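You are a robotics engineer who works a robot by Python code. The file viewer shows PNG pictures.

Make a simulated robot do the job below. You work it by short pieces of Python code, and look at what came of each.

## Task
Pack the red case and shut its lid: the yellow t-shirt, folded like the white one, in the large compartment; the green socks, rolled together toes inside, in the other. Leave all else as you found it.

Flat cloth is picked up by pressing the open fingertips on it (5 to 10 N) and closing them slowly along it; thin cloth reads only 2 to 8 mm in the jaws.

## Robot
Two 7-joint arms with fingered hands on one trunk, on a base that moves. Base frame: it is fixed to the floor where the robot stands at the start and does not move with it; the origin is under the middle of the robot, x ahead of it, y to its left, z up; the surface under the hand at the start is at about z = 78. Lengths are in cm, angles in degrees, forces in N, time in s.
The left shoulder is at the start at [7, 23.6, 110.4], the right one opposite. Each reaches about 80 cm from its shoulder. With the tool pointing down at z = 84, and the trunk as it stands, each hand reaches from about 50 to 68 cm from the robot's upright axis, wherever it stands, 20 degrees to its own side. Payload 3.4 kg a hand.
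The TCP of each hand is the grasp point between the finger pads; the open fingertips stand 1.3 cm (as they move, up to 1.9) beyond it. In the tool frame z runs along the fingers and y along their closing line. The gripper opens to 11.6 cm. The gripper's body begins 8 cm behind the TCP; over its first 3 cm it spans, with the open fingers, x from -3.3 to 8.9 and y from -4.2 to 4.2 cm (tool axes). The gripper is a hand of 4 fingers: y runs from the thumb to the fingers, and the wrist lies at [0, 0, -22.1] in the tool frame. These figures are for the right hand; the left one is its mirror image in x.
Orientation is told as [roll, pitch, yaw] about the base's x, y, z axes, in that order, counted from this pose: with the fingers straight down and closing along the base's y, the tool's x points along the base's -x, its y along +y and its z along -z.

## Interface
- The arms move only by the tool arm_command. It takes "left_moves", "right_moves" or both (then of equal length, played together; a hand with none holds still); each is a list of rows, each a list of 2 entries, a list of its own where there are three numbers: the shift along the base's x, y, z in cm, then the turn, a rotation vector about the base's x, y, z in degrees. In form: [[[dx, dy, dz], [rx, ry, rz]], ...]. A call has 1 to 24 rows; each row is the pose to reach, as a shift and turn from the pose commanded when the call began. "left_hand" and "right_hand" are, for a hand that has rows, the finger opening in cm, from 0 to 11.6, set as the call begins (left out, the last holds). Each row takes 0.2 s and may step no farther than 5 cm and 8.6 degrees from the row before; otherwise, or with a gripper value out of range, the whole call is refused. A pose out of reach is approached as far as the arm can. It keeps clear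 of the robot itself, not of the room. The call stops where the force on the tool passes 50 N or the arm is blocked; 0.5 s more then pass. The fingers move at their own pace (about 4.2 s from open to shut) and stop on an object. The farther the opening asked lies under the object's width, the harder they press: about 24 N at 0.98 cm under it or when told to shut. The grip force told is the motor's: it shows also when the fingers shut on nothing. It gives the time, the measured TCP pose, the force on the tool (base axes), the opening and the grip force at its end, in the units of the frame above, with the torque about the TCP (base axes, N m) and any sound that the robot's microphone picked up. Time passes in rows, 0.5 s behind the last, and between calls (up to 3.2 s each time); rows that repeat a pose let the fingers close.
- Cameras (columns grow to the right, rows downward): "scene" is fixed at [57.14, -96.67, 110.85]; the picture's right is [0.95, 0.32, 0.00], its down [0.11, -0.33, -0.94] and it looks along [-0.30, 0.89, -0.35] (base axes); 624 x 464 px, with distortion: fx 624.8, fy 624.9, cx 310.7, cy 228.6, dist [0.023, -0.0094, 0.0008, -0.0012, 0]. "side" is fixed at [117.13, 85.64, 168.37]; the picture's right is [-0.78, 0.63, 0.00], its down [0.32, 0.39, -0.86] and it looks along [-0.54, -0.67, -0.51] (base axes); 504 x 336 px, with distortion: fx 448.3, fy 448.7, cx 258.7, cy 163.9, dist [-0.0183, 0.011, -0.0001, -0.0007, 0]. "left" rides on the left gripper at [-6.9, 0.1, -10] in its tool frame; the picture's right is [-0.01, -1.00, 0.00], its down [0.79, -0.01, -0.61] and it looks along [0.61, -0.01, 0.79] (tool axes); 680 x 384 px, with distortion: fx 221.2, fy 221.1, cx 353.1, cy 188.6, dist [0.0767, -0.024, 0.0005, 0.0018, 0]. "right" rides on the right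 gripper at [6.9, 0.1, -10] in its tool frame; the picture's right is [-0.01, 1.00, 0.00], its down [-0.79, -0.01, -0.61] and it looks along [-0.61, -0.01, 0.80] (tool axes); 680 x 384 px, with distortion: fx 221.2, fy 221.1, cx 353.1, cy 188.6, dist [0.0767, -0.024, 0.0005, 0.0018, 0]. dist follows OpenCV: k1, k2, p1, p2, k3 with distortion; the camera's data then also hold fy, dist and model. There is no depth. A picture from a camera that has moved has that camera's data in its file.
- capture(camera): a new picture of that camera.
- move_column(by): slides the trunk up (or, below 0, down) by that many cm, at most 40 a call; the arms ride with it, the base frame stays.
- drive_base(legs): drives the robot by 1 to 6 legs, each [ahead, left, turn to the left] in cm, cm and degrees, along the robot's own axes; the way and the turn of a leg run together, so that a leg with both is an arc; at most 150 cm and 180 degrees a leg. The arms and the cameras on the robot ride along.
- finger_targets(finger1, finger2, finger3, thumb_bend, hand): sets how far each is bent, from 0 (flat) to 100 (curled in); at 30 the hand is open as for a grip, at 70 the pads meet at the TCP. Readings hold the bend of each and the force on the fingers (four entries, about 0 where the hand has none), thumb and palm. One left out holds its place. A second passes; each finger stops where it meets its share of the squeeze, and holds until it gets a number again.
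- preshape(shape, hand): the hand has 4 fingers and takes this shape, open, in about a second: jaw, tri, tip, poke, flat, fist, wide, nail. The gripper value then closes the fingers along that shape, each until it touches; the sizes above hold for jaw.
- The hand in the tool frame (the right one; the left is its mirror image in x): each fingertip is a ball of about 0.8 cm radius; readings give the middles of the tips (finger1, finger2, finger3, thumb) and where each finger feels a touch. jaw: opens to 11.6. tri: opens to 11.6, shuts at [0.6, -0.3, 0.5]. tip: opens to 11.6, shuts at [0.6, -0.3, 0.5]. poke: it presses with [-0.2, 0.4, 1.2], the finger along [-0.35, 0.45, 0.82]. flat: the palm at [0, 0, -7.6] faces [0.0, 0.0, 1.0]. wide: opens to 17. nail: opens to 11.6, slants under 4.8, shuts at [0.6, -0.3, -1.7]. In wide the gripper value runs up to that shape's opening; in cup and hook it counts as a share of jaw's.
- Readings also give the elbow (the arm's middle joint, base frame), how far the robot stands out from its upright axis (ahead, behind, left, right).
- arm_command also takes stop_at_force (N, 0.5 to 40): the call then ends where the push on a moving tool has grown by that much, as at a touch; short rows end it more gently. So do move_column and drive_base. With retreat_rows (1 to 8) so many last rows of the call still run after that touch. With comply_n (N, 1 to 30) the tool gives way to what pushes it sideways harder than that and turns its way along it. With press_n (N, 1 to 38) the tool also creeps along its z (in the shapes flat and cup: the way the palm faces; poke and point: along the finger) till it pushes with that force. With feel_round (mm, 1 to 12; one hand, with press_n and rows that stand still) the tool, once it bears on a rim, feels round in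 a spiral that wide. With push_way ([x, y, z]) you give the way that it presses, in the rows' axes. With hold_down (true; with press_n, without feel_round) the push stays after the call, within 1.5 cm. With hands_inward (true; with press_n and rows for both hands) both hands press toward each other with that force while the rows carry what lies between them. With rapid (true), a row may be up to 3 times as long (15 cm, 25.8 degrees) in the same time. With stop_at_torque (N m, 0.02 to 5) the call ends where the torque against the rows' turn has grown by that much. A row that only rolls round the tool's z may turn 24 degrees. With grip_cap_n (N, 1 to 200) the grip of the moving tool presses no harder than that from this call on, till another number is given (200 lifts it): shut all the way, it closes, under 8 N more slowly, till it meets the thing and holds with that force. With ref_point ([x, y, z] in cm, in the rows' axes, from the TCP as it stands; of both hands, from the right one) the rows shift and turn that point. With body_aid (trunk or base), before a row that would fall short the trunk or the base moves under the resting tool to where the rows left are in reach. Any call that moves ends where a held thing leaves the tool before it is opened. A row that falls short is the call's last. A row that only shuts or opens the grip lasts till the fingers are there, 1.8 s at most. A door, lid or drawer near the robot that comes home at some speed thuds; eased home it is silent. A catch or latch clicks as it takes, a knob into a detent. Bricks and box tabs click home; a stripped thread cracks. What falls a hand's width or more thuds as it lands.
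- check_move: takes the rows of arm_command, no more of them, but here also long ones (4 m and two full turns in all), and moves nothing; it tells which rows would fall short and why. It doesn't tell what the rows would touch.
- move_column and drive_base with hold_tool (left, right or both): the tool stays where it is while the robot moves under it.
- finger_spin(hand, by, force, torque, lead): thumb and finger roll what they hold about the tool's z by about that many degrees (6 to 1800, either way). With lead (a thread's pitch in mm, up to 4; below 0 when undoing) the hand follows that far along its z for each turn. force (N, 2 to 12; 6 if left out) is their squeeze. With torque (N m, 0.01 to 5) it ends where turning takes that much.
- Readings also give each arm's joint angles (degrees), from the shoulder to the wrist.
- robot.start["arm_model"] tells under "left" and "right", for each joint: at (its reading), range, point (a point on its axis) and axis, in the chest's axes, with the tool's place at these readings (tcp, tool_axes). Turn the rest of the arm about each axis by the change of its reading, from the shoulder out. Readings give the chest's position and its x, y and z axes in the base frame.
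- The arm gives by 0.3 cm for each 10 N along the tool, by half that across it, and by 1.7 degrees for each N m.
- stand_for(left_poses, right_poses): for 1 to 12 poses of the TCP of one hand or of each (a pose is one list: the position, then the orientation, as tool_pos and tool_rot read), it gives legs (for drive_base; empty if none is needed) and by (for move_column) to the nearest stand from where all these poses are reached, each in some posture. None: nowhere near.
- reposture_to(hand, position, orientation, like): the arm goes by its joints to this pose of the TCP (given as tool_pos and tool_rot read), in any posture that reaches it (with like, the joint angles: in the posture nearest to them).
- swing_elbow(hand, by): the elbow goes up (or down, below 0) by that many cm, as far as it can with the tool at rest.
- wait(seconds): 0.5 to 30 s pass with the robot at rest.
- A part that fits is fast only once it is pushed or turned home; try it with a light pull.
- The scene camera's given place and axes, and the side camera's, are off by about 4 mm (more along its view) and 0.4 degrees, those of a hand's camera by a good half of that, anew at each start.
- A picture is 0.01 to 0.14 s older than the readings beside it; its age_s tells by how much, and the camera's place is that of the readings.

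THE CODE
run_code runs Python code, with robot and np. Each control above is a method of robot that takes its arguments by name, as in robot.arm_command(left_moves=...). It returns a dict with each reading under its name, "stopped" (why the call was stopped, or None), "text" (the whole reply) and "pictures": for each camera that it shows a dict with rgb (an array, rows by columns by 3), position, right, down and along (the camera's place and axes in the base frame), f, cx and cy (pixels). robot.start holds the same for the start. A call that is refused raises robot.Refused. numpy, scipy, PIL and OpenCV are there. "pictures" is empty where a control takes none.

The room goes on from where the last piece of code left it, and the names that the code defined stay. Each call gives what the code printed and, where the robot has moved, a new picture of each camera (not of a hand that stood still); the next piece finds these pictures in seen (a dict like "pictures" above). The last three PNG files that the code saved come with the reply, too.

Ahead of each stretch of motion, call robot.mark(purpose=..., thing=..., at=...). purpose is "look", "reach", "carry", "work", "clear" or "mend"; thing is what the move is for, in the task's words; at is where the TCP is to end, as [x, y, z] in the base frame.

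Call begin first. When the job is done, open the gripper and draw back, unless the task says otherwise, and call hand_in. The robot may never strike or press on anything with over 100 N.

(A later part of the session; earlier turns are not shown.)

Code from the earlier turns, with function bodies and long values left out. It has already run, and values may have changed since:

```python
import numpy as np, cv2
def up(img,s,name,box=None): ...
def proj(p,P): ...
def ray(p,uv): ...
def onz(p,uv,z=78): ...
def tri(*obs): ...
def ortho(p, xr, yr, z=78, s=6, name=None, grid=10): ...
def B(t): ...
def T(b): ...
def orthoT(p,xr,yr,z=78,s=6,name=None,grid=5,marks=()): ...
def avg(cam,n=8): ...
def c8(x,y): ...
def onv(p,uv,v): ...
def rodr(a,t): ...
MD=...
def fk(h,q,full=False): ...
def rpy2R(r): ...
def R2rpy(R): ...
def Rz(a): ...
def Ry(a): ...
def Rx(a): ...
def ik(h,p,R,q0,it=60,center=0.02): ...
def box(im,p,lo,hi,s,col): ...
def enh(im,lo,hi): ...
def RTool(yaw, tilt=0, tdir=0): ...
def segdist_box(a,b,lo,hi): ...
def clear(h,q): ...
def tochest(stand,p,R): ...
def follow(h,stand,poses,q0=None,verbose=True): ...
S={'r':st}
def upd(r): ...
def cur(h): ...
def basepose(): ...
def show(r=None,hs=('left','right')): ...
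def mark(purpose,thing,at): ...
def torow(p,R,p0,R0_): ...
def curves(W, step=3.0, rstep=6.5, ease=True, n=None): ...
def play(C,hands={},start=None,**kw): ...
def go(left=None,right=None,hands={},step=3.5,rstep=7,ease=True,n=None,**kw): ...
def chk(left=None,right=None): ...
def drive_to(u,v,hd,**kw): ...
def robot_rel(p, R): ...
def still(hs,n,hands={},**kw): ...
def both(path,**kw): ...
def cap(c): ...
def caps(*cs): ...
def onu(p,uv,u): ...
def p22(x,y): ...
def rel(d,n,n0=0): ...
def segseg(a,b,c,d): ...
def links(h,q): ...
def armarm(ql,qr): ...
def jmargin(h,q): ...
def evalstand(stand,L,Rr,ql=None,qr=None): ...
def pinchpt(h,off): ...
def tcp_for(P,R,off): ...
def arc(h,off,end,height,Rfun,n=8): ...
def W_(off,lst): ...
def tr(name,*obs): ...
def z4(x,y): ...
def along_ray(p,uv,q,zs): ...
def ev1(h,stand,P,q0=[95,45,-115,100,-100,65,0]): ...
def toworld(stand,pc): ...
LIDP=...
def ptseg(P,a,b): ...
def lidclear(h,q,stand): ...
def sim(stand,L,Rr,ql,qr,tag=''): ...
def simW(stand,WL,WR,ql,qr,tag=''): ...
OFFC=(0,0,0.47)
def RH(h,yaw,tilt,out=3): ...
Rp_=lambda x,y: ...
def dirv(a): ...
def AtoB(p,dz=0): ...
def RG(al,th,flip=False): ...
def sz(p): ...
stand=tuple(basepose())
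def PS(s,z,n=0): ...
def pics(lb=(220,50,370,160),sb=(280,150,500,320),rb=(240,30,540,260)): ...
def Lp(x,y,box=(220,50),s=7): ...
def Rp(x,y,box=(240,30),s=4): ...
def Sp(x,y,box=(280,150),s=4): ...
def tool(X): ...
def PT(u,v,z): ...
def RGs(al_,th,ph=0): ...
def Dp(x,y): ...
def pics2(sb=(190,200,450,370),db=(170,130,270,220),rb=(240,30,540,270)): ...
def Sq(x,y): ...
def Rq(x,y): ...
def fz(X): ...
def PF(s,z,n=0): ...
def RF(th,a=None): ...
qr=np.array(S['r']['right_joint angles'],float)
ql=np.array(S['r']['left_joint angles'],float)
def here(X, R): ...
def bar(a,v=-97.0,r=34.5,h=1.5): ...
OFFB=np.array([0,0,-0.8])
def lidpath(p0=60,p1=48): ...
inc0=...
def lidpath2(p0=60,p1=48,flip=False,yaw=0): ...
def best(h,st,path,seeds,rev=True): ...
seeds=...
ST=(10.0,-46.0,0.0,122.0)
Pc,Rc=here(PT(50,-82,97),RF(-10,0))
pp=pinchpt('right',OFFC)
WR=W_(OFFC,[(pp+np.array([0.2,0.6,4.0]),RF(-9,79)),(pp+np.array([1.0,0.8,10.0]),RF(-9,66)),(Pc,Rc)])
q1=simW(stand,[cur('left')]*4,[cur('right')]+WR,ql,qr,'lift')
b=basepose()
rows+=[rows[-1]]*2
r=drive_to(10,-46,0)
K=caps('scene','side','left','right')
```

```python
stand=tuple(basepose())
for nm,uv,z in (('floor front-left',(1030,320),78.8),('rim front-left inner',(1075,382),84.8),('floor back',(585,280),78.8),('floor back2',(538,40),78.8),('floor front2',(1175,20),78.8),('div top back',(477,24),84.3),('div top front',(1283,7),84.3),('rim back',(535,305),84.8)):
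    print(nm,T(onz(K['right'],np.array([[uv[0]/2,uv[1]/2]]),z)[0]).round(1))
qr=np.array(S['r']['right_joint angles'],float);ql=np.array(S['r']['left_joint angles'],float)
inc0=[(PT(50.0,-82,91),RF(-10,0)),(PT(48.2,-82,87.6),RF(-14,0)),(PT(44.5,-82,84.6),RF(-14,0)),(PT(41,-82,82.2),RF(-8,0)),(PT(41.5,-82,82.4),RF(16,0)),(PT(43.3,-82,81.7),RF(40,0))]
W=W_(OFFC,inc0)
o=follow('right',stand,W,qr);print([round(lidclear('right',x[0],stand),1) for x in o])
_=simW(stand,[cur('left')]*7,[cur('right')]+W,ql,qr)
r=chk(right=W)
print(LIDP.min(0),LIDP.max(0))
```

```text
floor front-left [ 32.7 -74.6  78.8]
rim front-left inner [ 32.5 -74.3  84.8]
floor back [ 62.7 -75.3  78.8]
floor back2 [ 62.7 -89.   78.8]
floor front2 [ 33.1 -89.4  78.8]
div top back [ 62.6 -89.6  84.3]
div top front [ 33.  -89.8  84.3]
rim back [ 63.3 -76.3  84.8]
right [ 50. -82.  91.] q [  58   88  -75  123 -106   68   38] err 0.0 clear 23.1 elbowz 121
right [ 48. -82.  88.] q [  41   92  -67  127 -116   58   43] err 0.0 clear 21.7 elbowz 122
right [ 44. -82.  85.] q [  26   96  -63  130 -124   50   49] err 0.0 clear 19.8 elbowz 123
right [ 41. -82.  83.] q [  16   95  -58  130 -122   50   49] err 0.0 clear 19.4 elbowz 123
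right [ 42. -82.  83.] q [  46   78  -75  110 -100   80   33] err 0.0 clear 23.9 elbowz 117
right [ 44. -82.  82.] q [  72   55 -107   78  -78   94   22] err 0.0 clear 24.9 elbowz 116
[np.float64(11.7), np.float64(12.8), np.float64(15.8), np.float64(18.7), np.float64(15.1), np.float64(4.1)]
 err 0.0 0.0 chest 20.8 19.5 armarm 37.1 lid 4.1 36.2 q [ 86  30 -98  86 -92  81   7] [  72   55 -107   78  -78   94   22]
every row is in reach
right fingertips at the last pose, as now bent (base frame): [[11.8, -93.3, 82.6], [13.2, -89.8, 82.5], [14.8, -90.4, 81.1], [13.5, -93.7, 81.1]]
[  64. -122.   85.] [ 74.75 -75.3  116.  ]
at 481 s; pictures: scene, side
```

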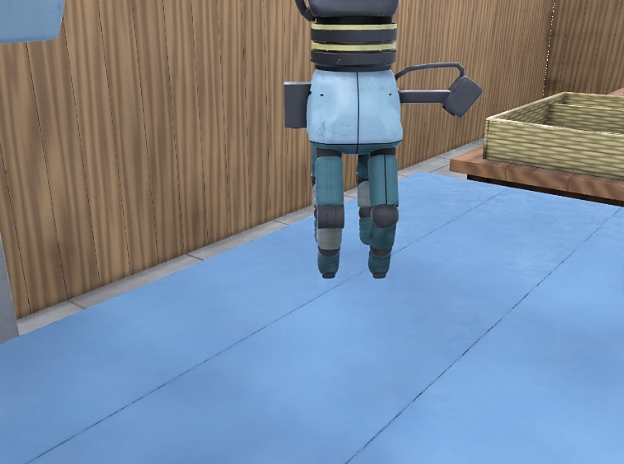

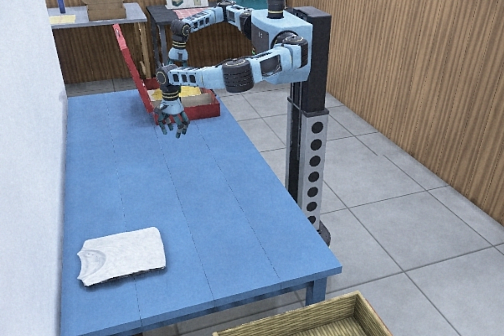

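```python
tr1=[(PT(50.4,-82,91.5),RF(-13,0)),(PT(48.6,-82,87.8),RF(-16,0)),(PT(44.6,-82,84.8),RF(-14,0)),(PT(40.8,-82,82.2),RF(-4,0))]
W=W_(OFFC,tr1)
mark('carry','green socks',tcp_for(PT(43,-82,81.6),RF(40,0),OFFC))
r=go(right=W,step=1.3,rstep=5)
show(hs=('right',))
K=caps('scene','side','left','right')
up(K['side']['rgb'],9,'a.png',(130,50,240,140))
up(K['right']['rgb'],4,'c.png',(190,20,520,300))
```

```text
t 484.9 stopped None base [  9.8 -46.4   0.4 122.1]
  right [ 40.8  -82.07  82.65] rpy [-4.1 -0.1 90. ] F [-0.1 -0.1  0.7] w 1.46 g 24.0 ff [0.0, 0.0, 0.1, 0.1, 0.0, 0.0] q [  63   93 -101  129 -118   57   45] el [ 18. -98. 121.]
at 485 s; pictures: scene, right, side, a.png, c.png
```

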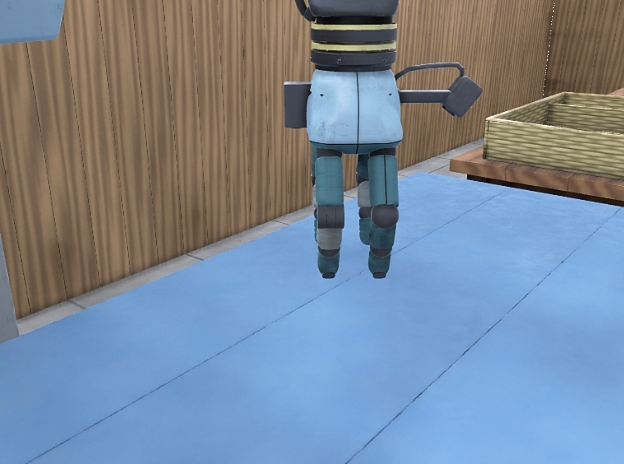

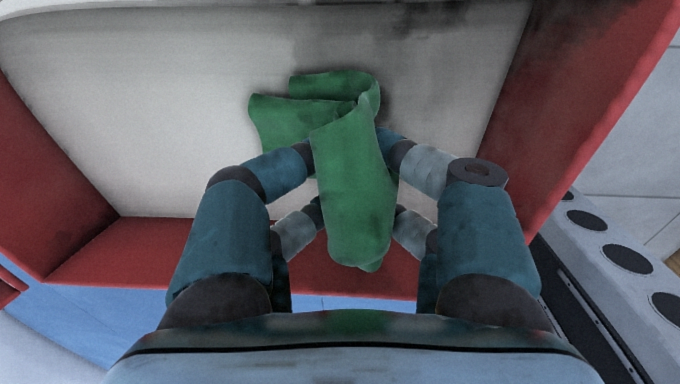

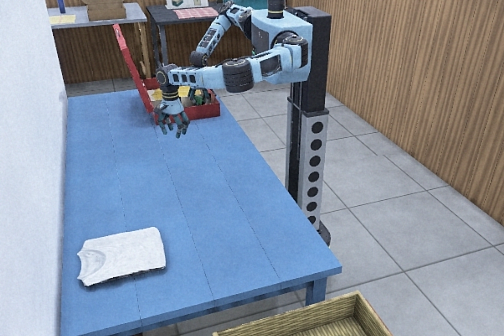

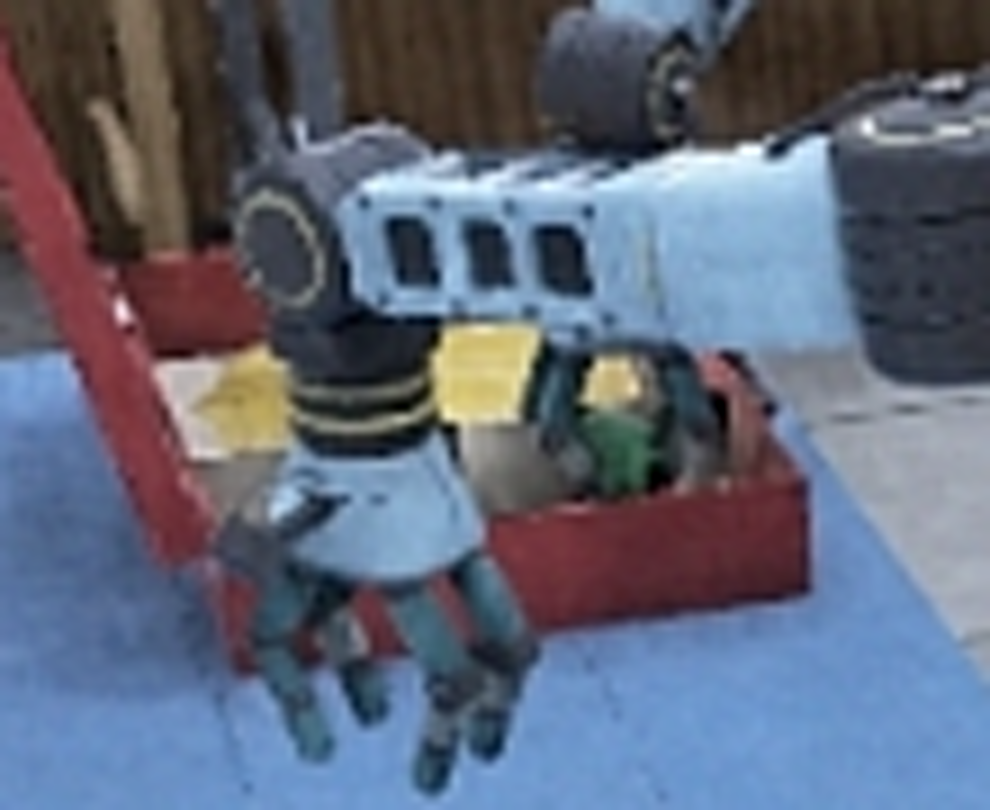

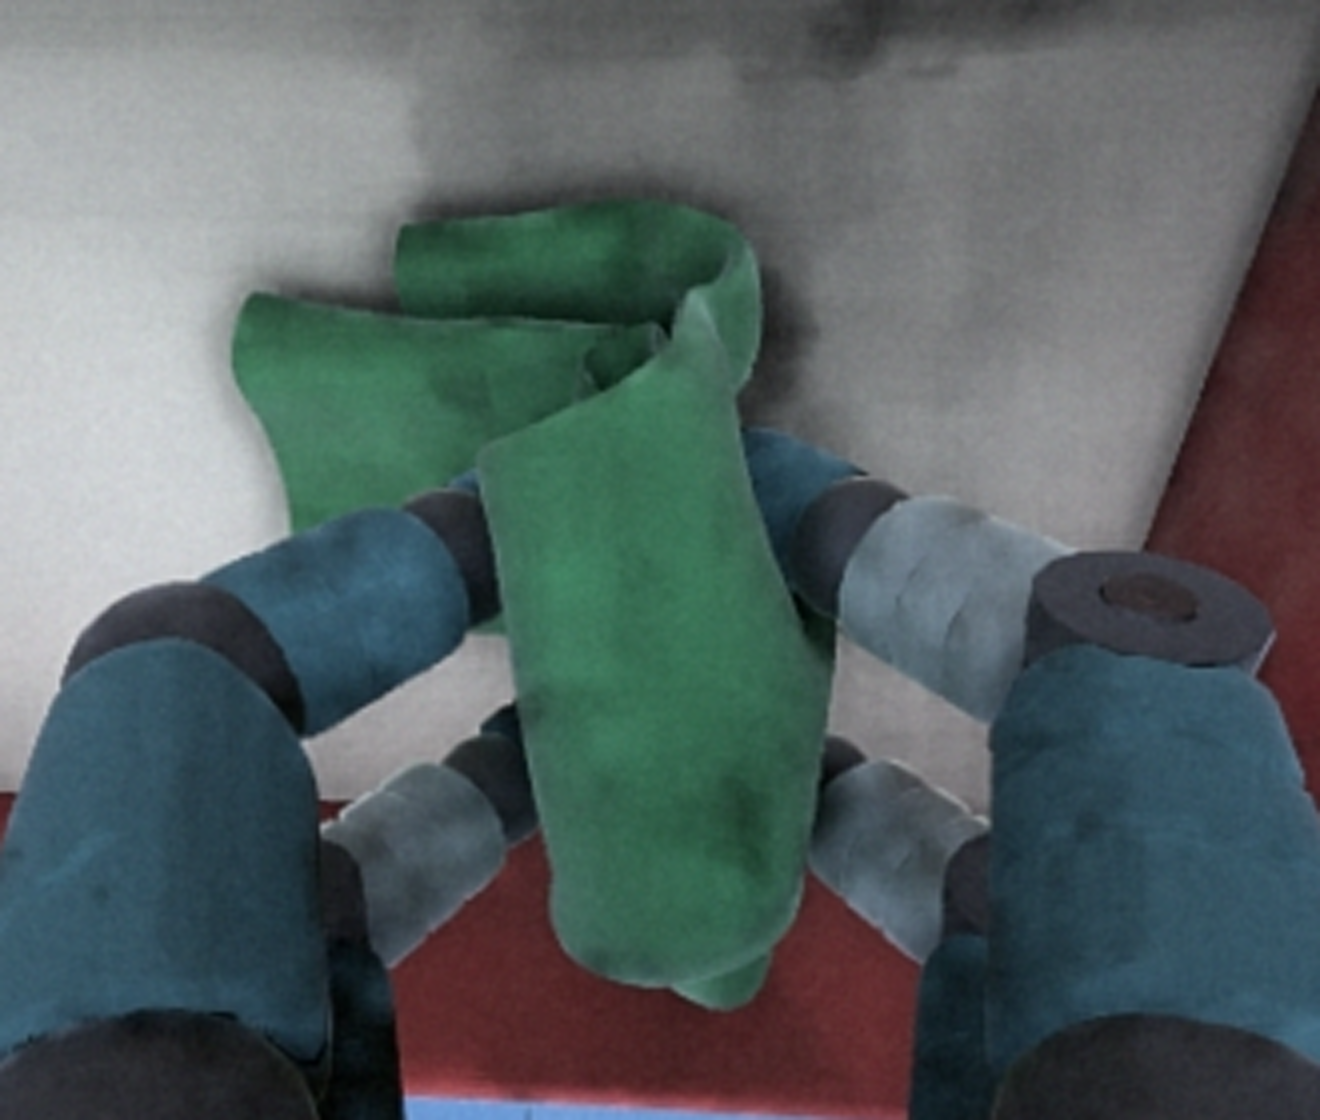

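```python
qr=np.array(S['r']['right_joint angles'],float)
tr2=[(PT(41.7,-82.1,82.3),RF(16,0)),(PT(43.7,-82.2,81.7),RF(42,0))]
W=W_(OFFC,tr2)
o=follow('right',stand,W,qr);print([round(lidclear('right',x[0],stand),1) for x in o])
mark('work','green socks',W[-1][0])
r=go(right=W,step=1.0,rstep=5)
show(hs=('right',));print(round(lidclear('right',np.array(S['r']['right_joint angles'],float),stand),1))
K=caps('scene','side','left','right')
up(K['side']['rgb'],9,'a.png',(120,40,240,140))
up(K['right']['rgb'],4,'c.png',(190,20,520,300))
```

```text
right [ 42. -82.  83.] q [ 54  78 -84 110 -98  79  33] err 0.0 clear 24.1 elbowz 117
right [ 44. -82.  82.] q [  73   53 -109   74  -76   95   20] err 0.0 clear 24.4 elbowz 116
[np.float64(14.9), np.float64(3.0)]
t 488.0 stopped None base [  9.8 -46.4   0.4 122. ]
  right [ 43.95 -82.2   82.05] rpy [42.1  0.2 89.9] F [ 0.2 -0.2  1.1] w 1.44 g 23.9 ff [0.0, 0.0, 0.1, 0.0, 0.1, 0.0] q [  68   54 -102   76  -80   97   22] el [ 34. -91. 115.]
3.6
at 488 s; pictures: scene, right, side, a.png, c.png
```

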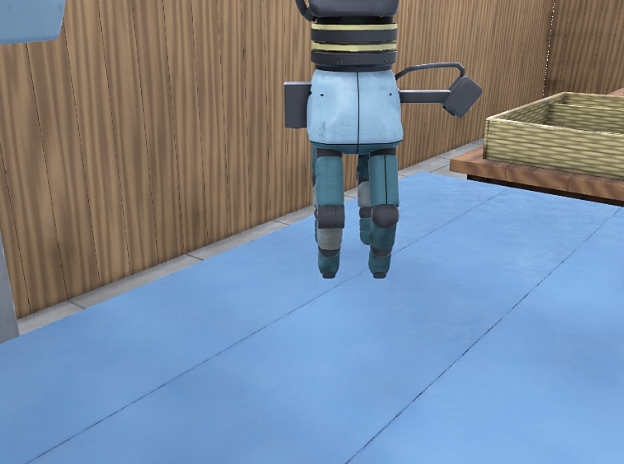

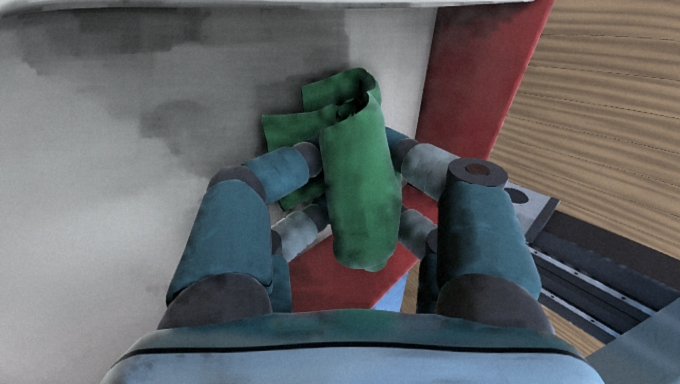

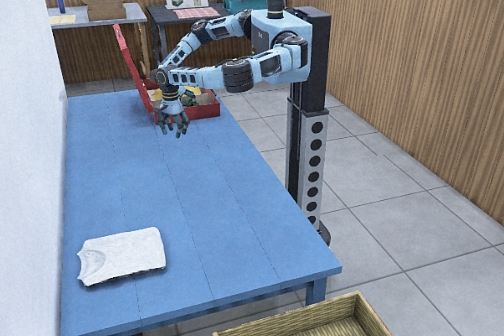

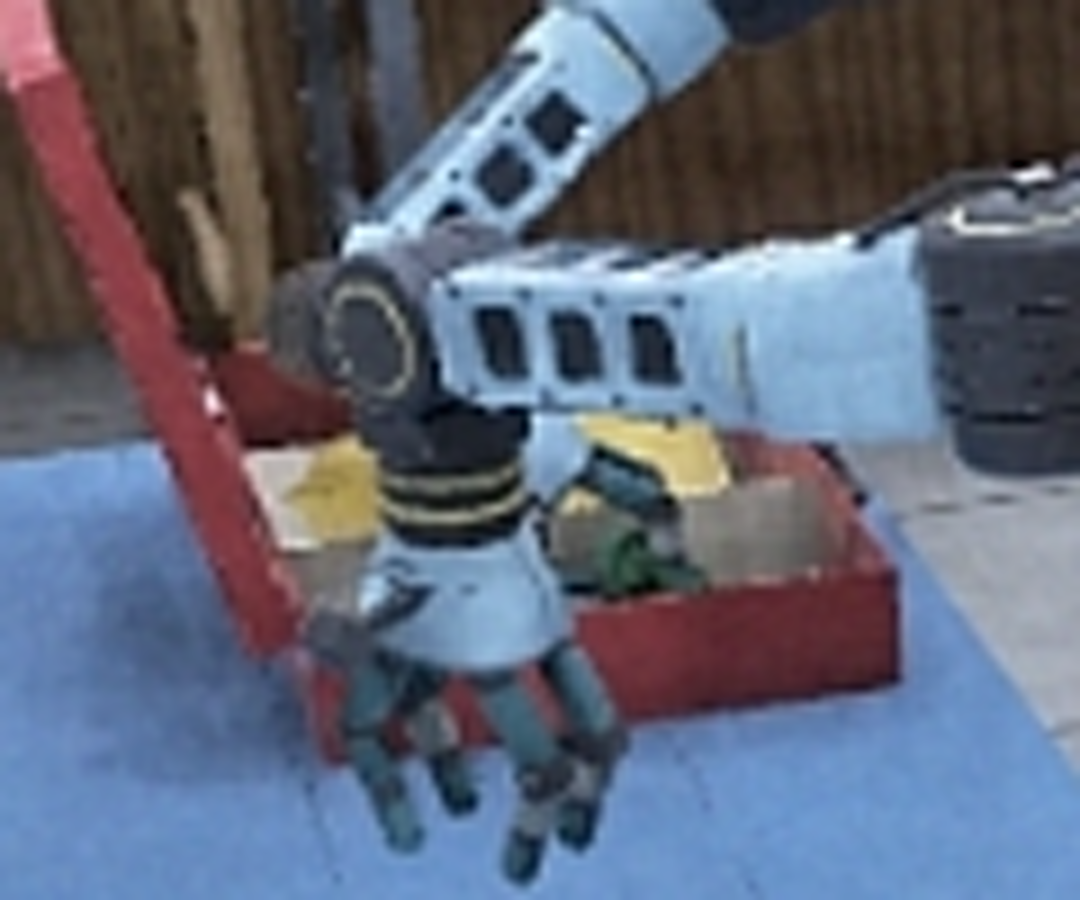

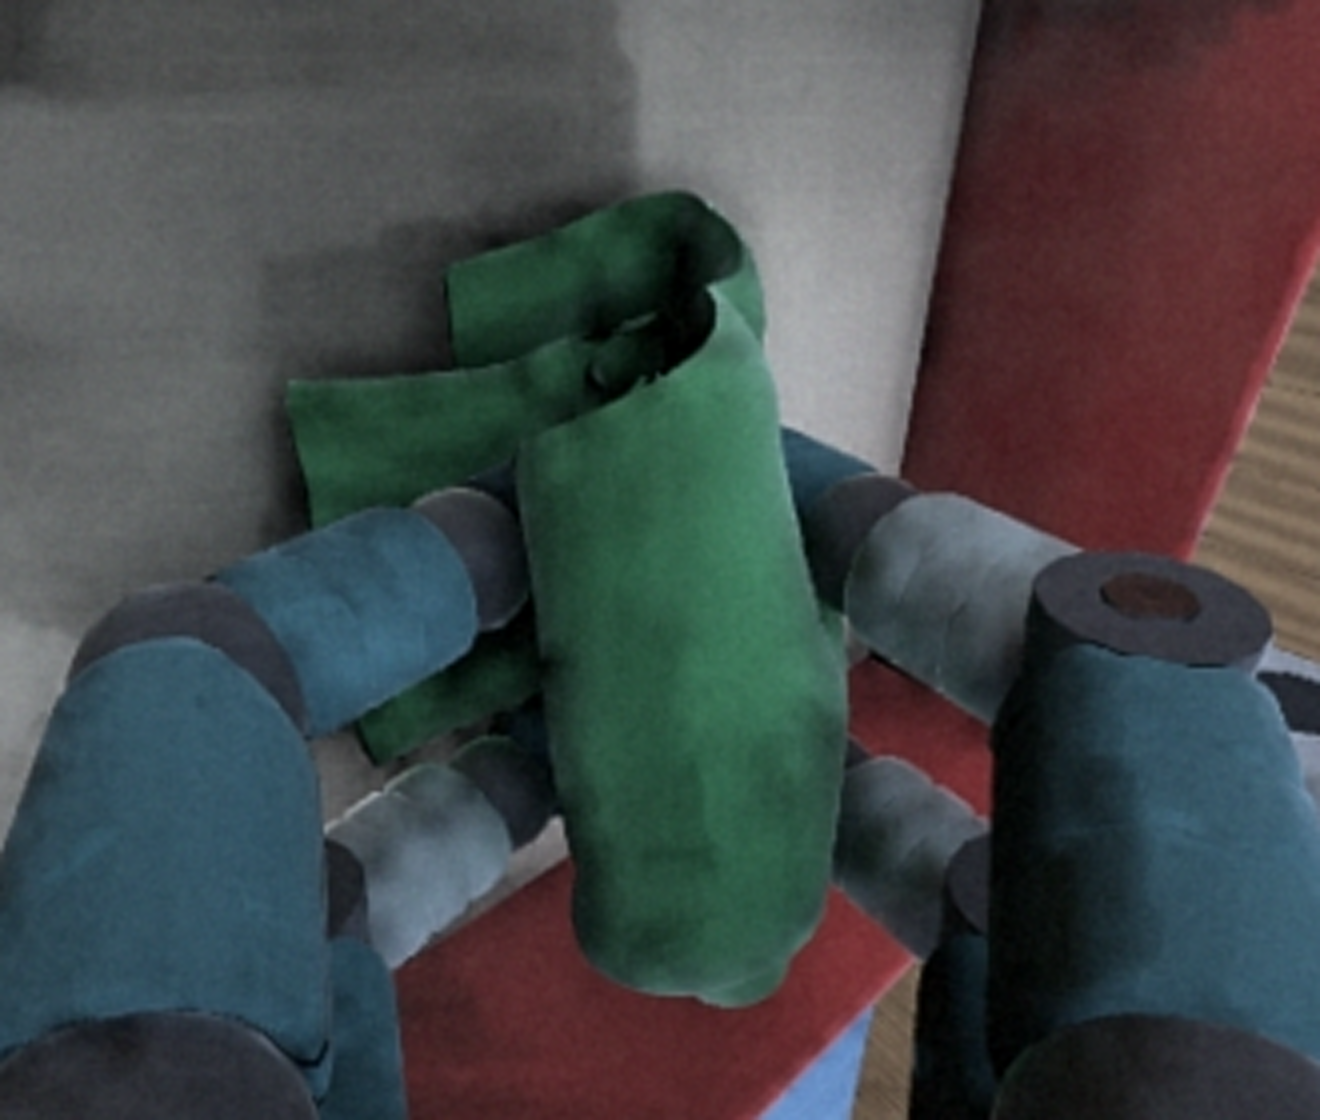

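```python
pp=pinchpt('right',OFFC);O=pp.copy();af=0;f=dirv(af);g_=dirv(af-90);print(O)
mark('clear','green socks',tcp_for(PF(3.2,81.45),RF(19),OFFC))
C=curves({'right':[cur('right')]+W_(OFFC,[(PF(0.9,81.5),RF(30))])},n=4)
C['right']=[cur('right')]*2+C['right']+[C['right'][-1]]
r=play(C,{'right':2.6});show(hs=('right',));print(S['r']['right_fingertips'])
C=curves({'right':[cur('right')]+W_(OFFC,[(PF(3.2,81.45),RF(19))])},n=6)
C['right']=[cur('right')]+C['right']+[C['right'][-1]]
r=play(C,{'right':5.6});show(hs=('right',));print(S['r']['right_fingertips'])
K=caps('scene','side','left','right')
up(K['side']['rgb'],9,'a.png',(120,40,240,140))
up(K['right']['rgb'],4,'c.png',(190,20,520,300))
```

```text
[ 43.63547812 -82.20022812  81.70127348]
t 490.6 stopped None base [  9.8 -46.4   0.4 122. ]
  right [ 44.79 -82.19  81.91] rpy [30.2 -0.2 90.2] F [-0.4 -0.3  0.9] w 2.04 g 0.4 ff [0.1, 0.1, 0.0, 0.0, 0.1, 0.0] q [  69   62 -100   89  -86   88   26] el [ 31. -93. 116.]
[[1.91, 1.71, 0.4], [-1.85, 1.64, 0.36], [-1.93, -1.71, 0.33], [1.89, -1.65, 0.41]]
t 493.1 stopped None base [  9.8 -46.4   0.4 122. ]
  right [ 46.99 -82.23  81.85] rpy [19.   0.  89.9] F [ 0.3 -0.2  1.2] w 5.59 g 0.0 ff [0.0, 0.0, 0.1, 0.0, 0.1, 0.1] q [ 70  67 -99  96 -92  80  29] el [ 30. -94. 117.]
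[[1.88, 3.58, 0.46], [-1.89, 3.56, 0.51], [-1.82, -3.6, 0.54], [1.88, -3.54, 0.44]]
at 493 s; pictures: scene, right, side, a.png, c.png
```

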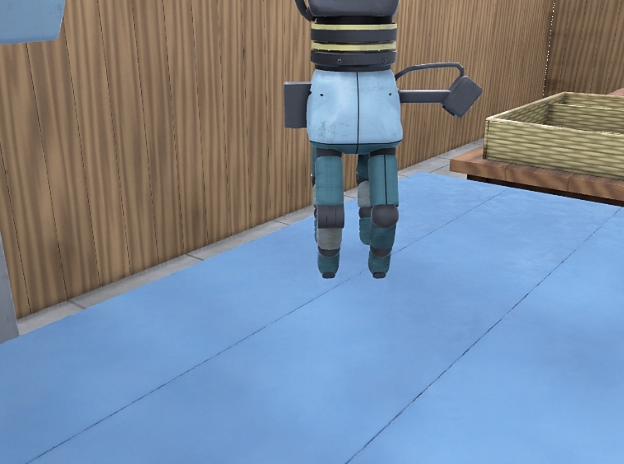

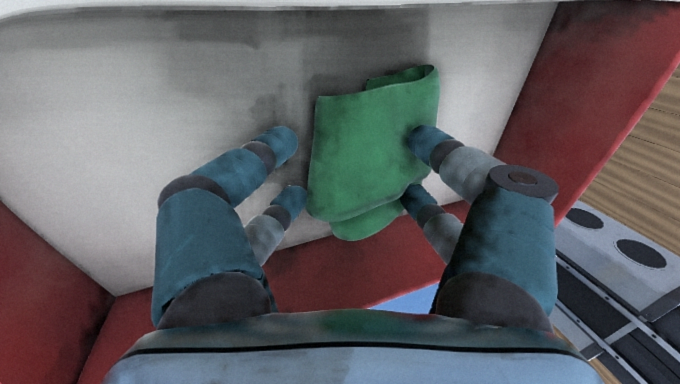

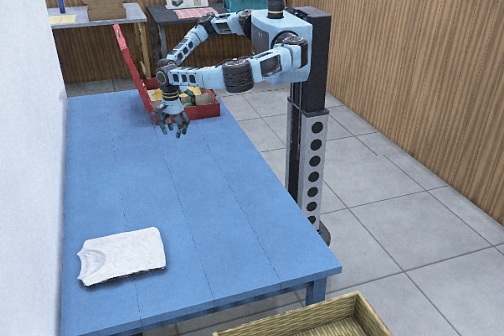

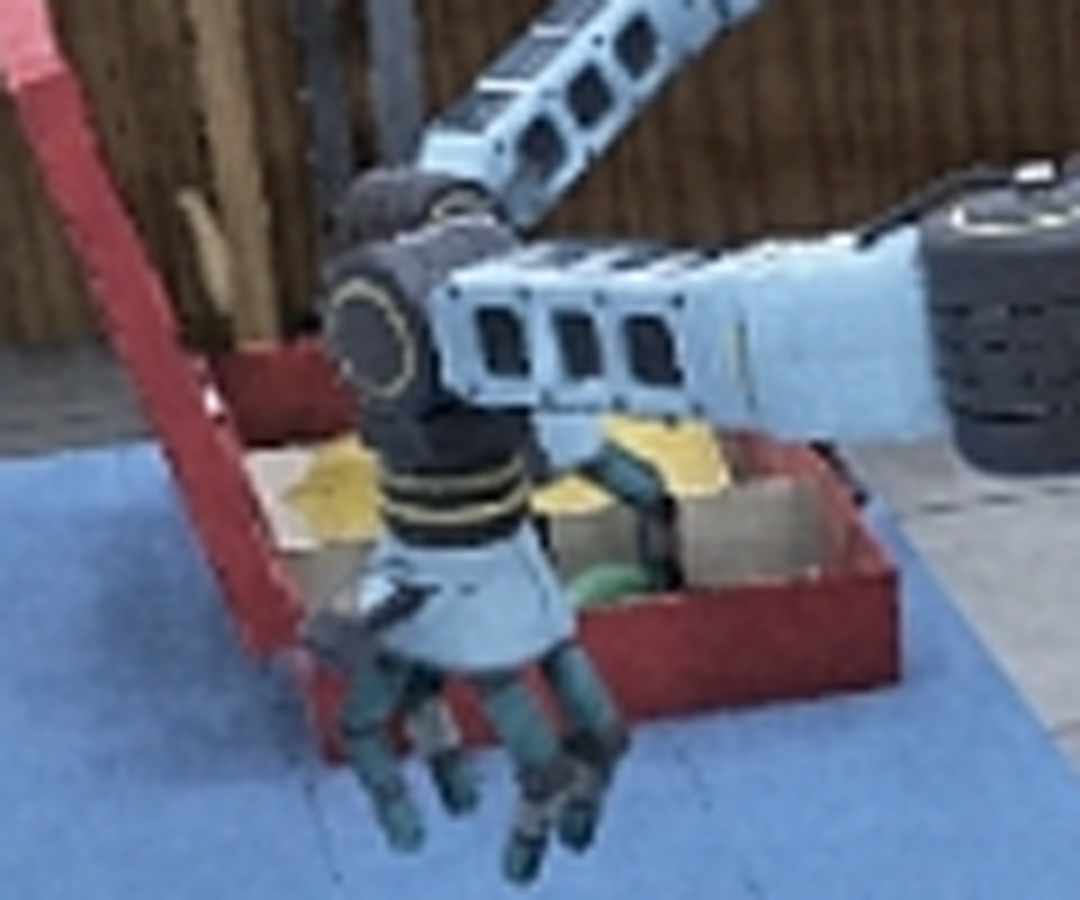

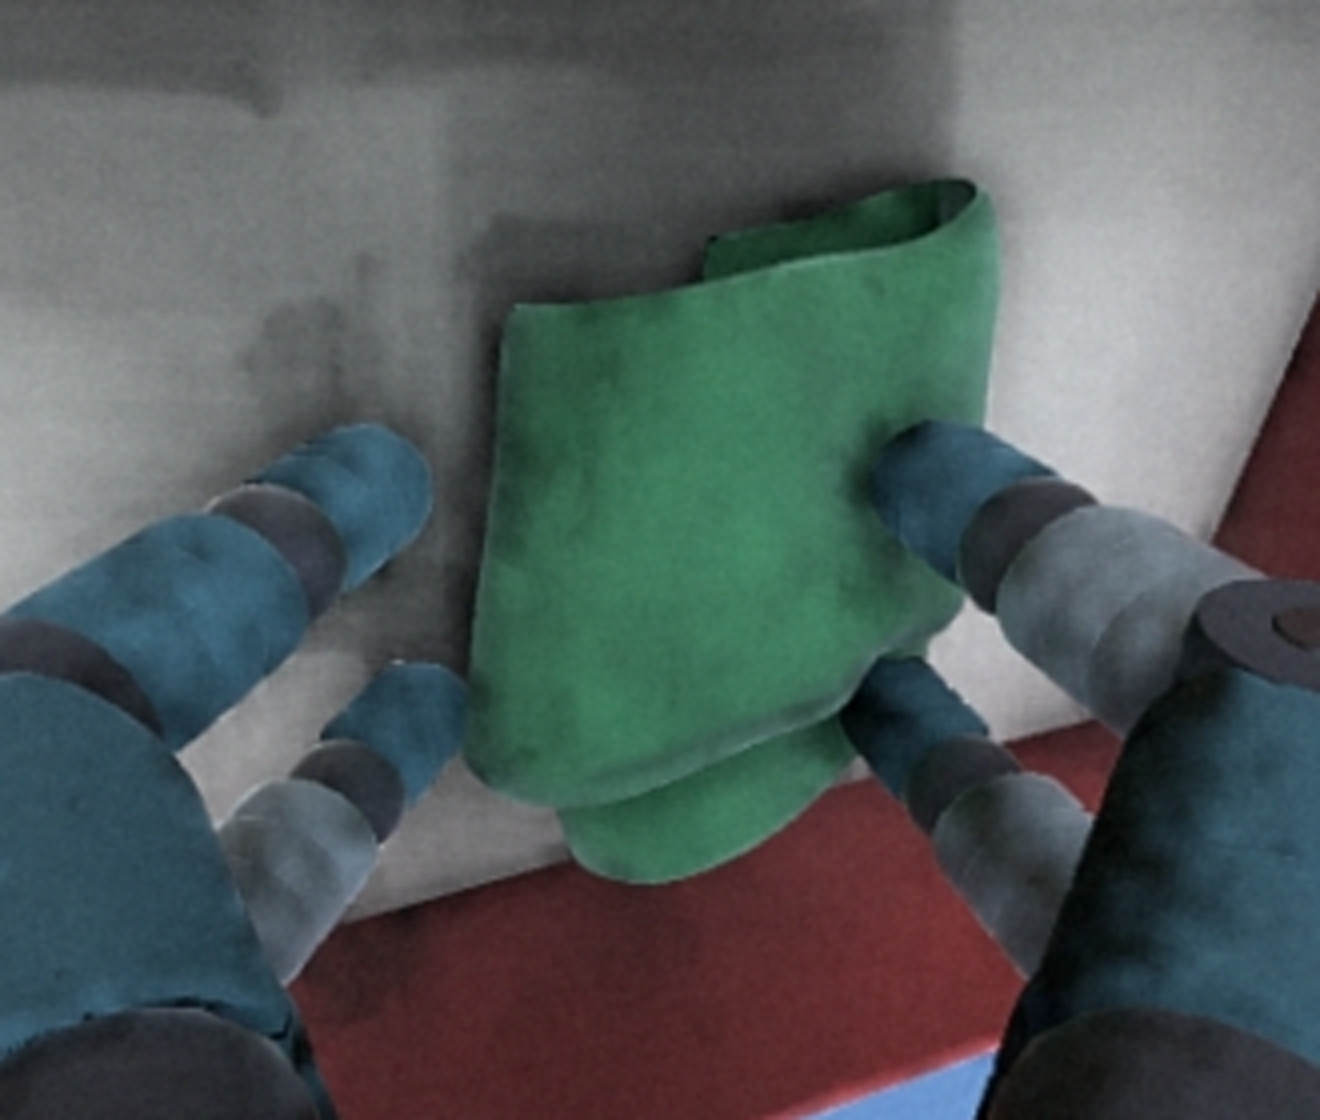

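```python
W=W_(OFFC,[(PT(47.0,-82.2,85.5),RF(14,0)),(PT(46.5,-84.5,91),RF(2,0)),(PT(46.5,-88,96),RF(-10,0))])
mark('clear','green socks',W[-1][0])
r=go(right=W,step=2.0,rstep=6)
show(hs=('right',))
K=caps('scene','side','left','right')
up(K['side']['rgb'],9,'a.png',(105,15,235,135))
up(K['right']['rgb'],2,'c.png')
up(K['right']['rgb'],8,'b.png',(290,120,440,260))
```

```text
t 495.8 stopped None base [  9.8 -46.4   0.4 122. ]
  right [ 46.41 -88.02  96.51] rpy [-10.1  -0.1  90. ] F [-0.2 -0.3 -0.1] w 5.59 g 0.1 ff [0.0, 0.1, 0.0, 0.0, 0.0, 0.1] q [ 79 104 -88 127 -97  72  25] el [ 14. -97. 123.]
at 496 s; pictures: scene, right, side, a.png, c.png, b.png
```

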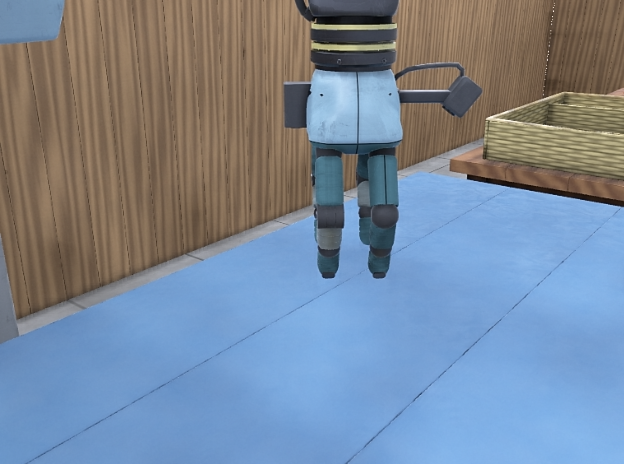

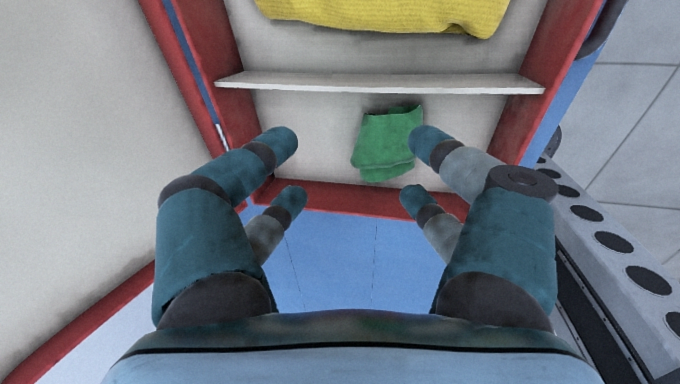

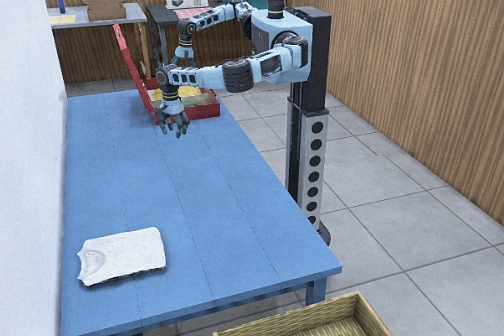

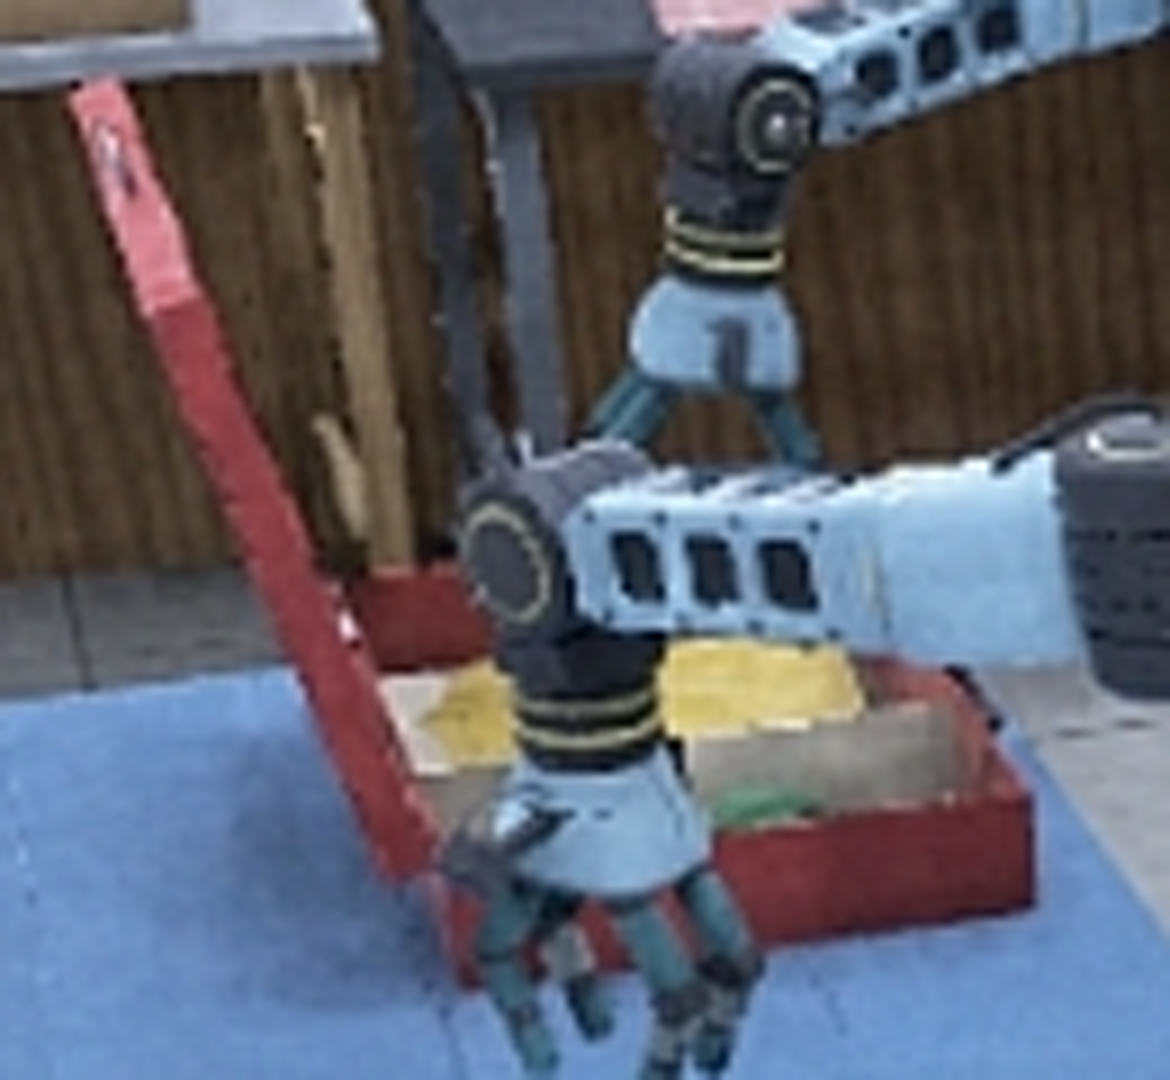

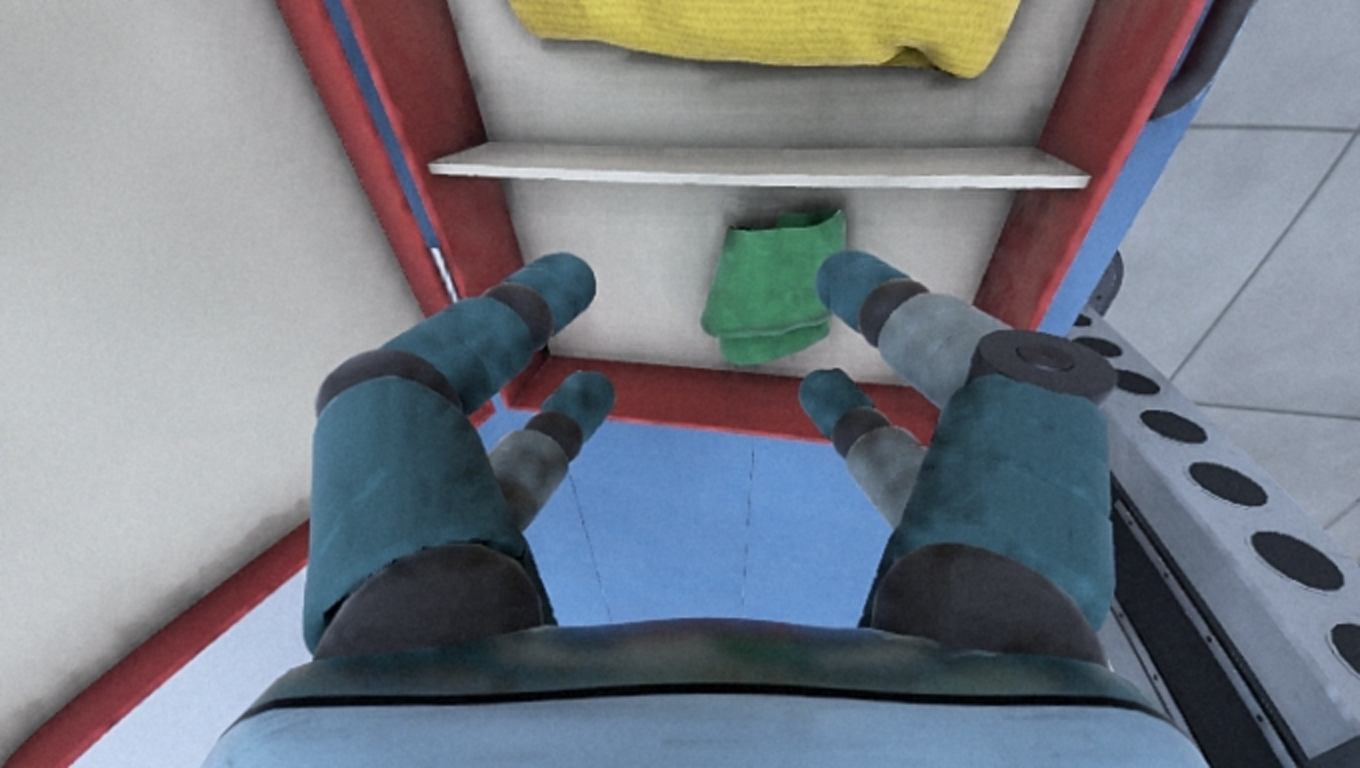

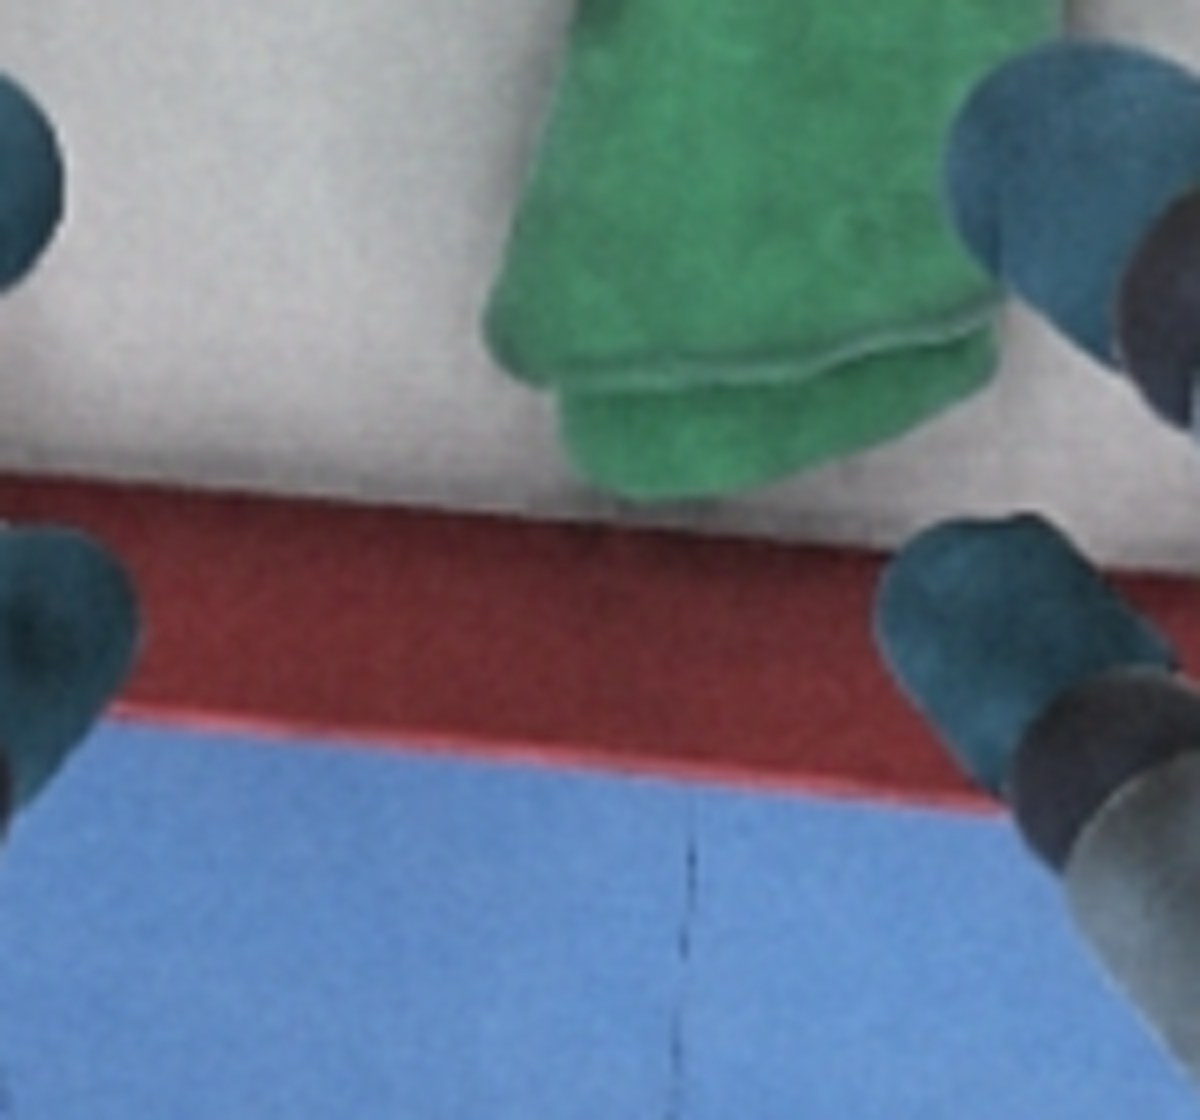

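```python
qr=np.array(S['r']['right_joint angles'],float)
for nm,uv,z in (('roll',(728,228),81),('roll',(843,210),80.5),('roll',(702,325),81),('roll',(740,364),81.5),('roll',(828,340),81)):
    print(nm,T(onz(K['right'],np.array([[uv[0]/2,uv[1]/2]]),z)[0]).round(1))
for z in (122,127,131,135,139):
    st=(stand[0],stand[1],stand[2],z)
    for p0,p1 in ((60,62),(50,60),(55,50)):
        pre=[(PT(55,-97,112),RF(-25,0)),(PT(64,-97,124),RF(p0-90,0))]
        path=W_(OFFB,pre)+lidpath2(p0,p1,True)
        o=follow('right',st,path,qr,False);Q=np.array([x[0] for x in o]);m=MD['right']['rng']
        print(z,p0,p1,'err %.1f margin %.0f chest %.0f jump %.0f'%(max(x[1] for x in o),np.min(np.minimum(Q-m[:,0],m[:,1]-Q)),min(x[2] for x in o),np.abs(np.diff(Q[2:],axis=0)).max()),Q[2].round().astype(int),Q[9].round().astype(int),Q[-1].round().astype(int))
up(K['side']['rgb'],24,'a.png',(105,18,140,58))
```

```text
roll [ 47.9 -86.3  81. ]
roll [ 41.7 -87.3  80.5]
roll [ 49.5 -79.7  81. ]
roll [ 46.8 -77.2  81.5]
roll [ 41.2 -79.4  81. ]
122 60 62 err 5.9 margin 3 chest 22 jump 60 [106  54 -87  46 -90  78  -8] [ 92 128 -75 125 -80  75  -2] [  44  129 -110  125   -9    3  -93]
122 50 60 err 7.8 margin 3 chest 22 jump 64 [ 99  65 -78  63 -94  69  -2] [102 132 -81 127 -83  74  -4] [  49  131 -114  124   -5    4 -100]
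122 55 50 err 8.9 margin 3 chest 22 jump 101 [103  60 -83  56 -92  74  -4] [106 134 -84 128 -84  73  -5] [  65  136 -127  121    8   10 -123]
127 60 62 err 0.2 margin 3 chest 23 jump 38 [ 98  58 -84  53 -92  73  -5] [ 89 131 -83 127 -84  66  -4] [  57  122 -124  118  -30    0  -77]
127 50 60 err 1.8 margin 3 chest 22 jump 54 [ 88  67 -74  67 -96  64  -1] [ 93 135 -87 129 -85  61  -6] [  63  124 -128  117  -15    1  -94]
127 55 50 err 2.8 margin 3 chest 22 jump 62 [ 94  63 -79  61 -94  69  -3] [ 92 137 -88 130 -84  57  -8] [  79  133 -139  114    1    8 -121]
131 60 62 err 0.1 margin 9 chest 23 jump 57 [ 91  60 -80  56 -93  69  -4] [ 77 131 -85 127 -84  52  -4] [ -2 106 -85 111 -77 -26 -12]
131 50 60 err 0.1 margin 6 chest 23 jump 35 [ 81  68 -71  69 -97  59   0] [ 76 135 -88 129 -83  44  -8] [  77  121 -141  110  -37    0  -76]
131 55 50 err 5.5 margin 3 chest 23 jump 56 [ 87  65 -76  63 -95  64  -2] [ 74 137 -88 130 -80  38 -11] [  93  136 -144  107  -26    9 -102]
135 60 62 err 0.0 margin 14 chest 25 jump 34 [ 85  61 -78  57 -94  65  -4] [ 61 130 -85 126 -83  37  -4] [-10  98 -77 103 -76 -26 -13]
135 50 60 err 0.0 margin 8 chest 24 jump 81 [ 75  69 -70  69 -97  54   0] [ 58 132 -87 128 -79  26  -9] [ -5  97 -83 103 -78 -29 -12]
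135 55 50 err 11.0 margin 3 chest 22 jump 56 [ 80  65 -73  64 -96  60  -2] [ 55 133 -87 128 -75  20 -14] [ 110  144 -144  100  -66   18  -75]
139 60 62 err 0.0 margin 19 chest 26 jump 25 [ 79  61 -76  57 -95  61  -4] [ 43 126 -81 125 -82  21  -3] [-10  89 -76  95 -78 -25 -13]
139 50 60 err 0.0 margin 18 chest 26 jump 33 [ 70  68 -70  68 -97  49   0] [ 39 128 -83 126 -76  10 -10] [-11  88 -77  94 -80 -28 -12]
139 55 50 err 17.8 margin 3 chest 21 jump 65 [ 74  65 -73  63 -96  55  -2] [ 40 128 -86 126 -68   6 -19] [ 118  144 -144   93  -66   20  -81]
at 496 s; pictures: a.png
```

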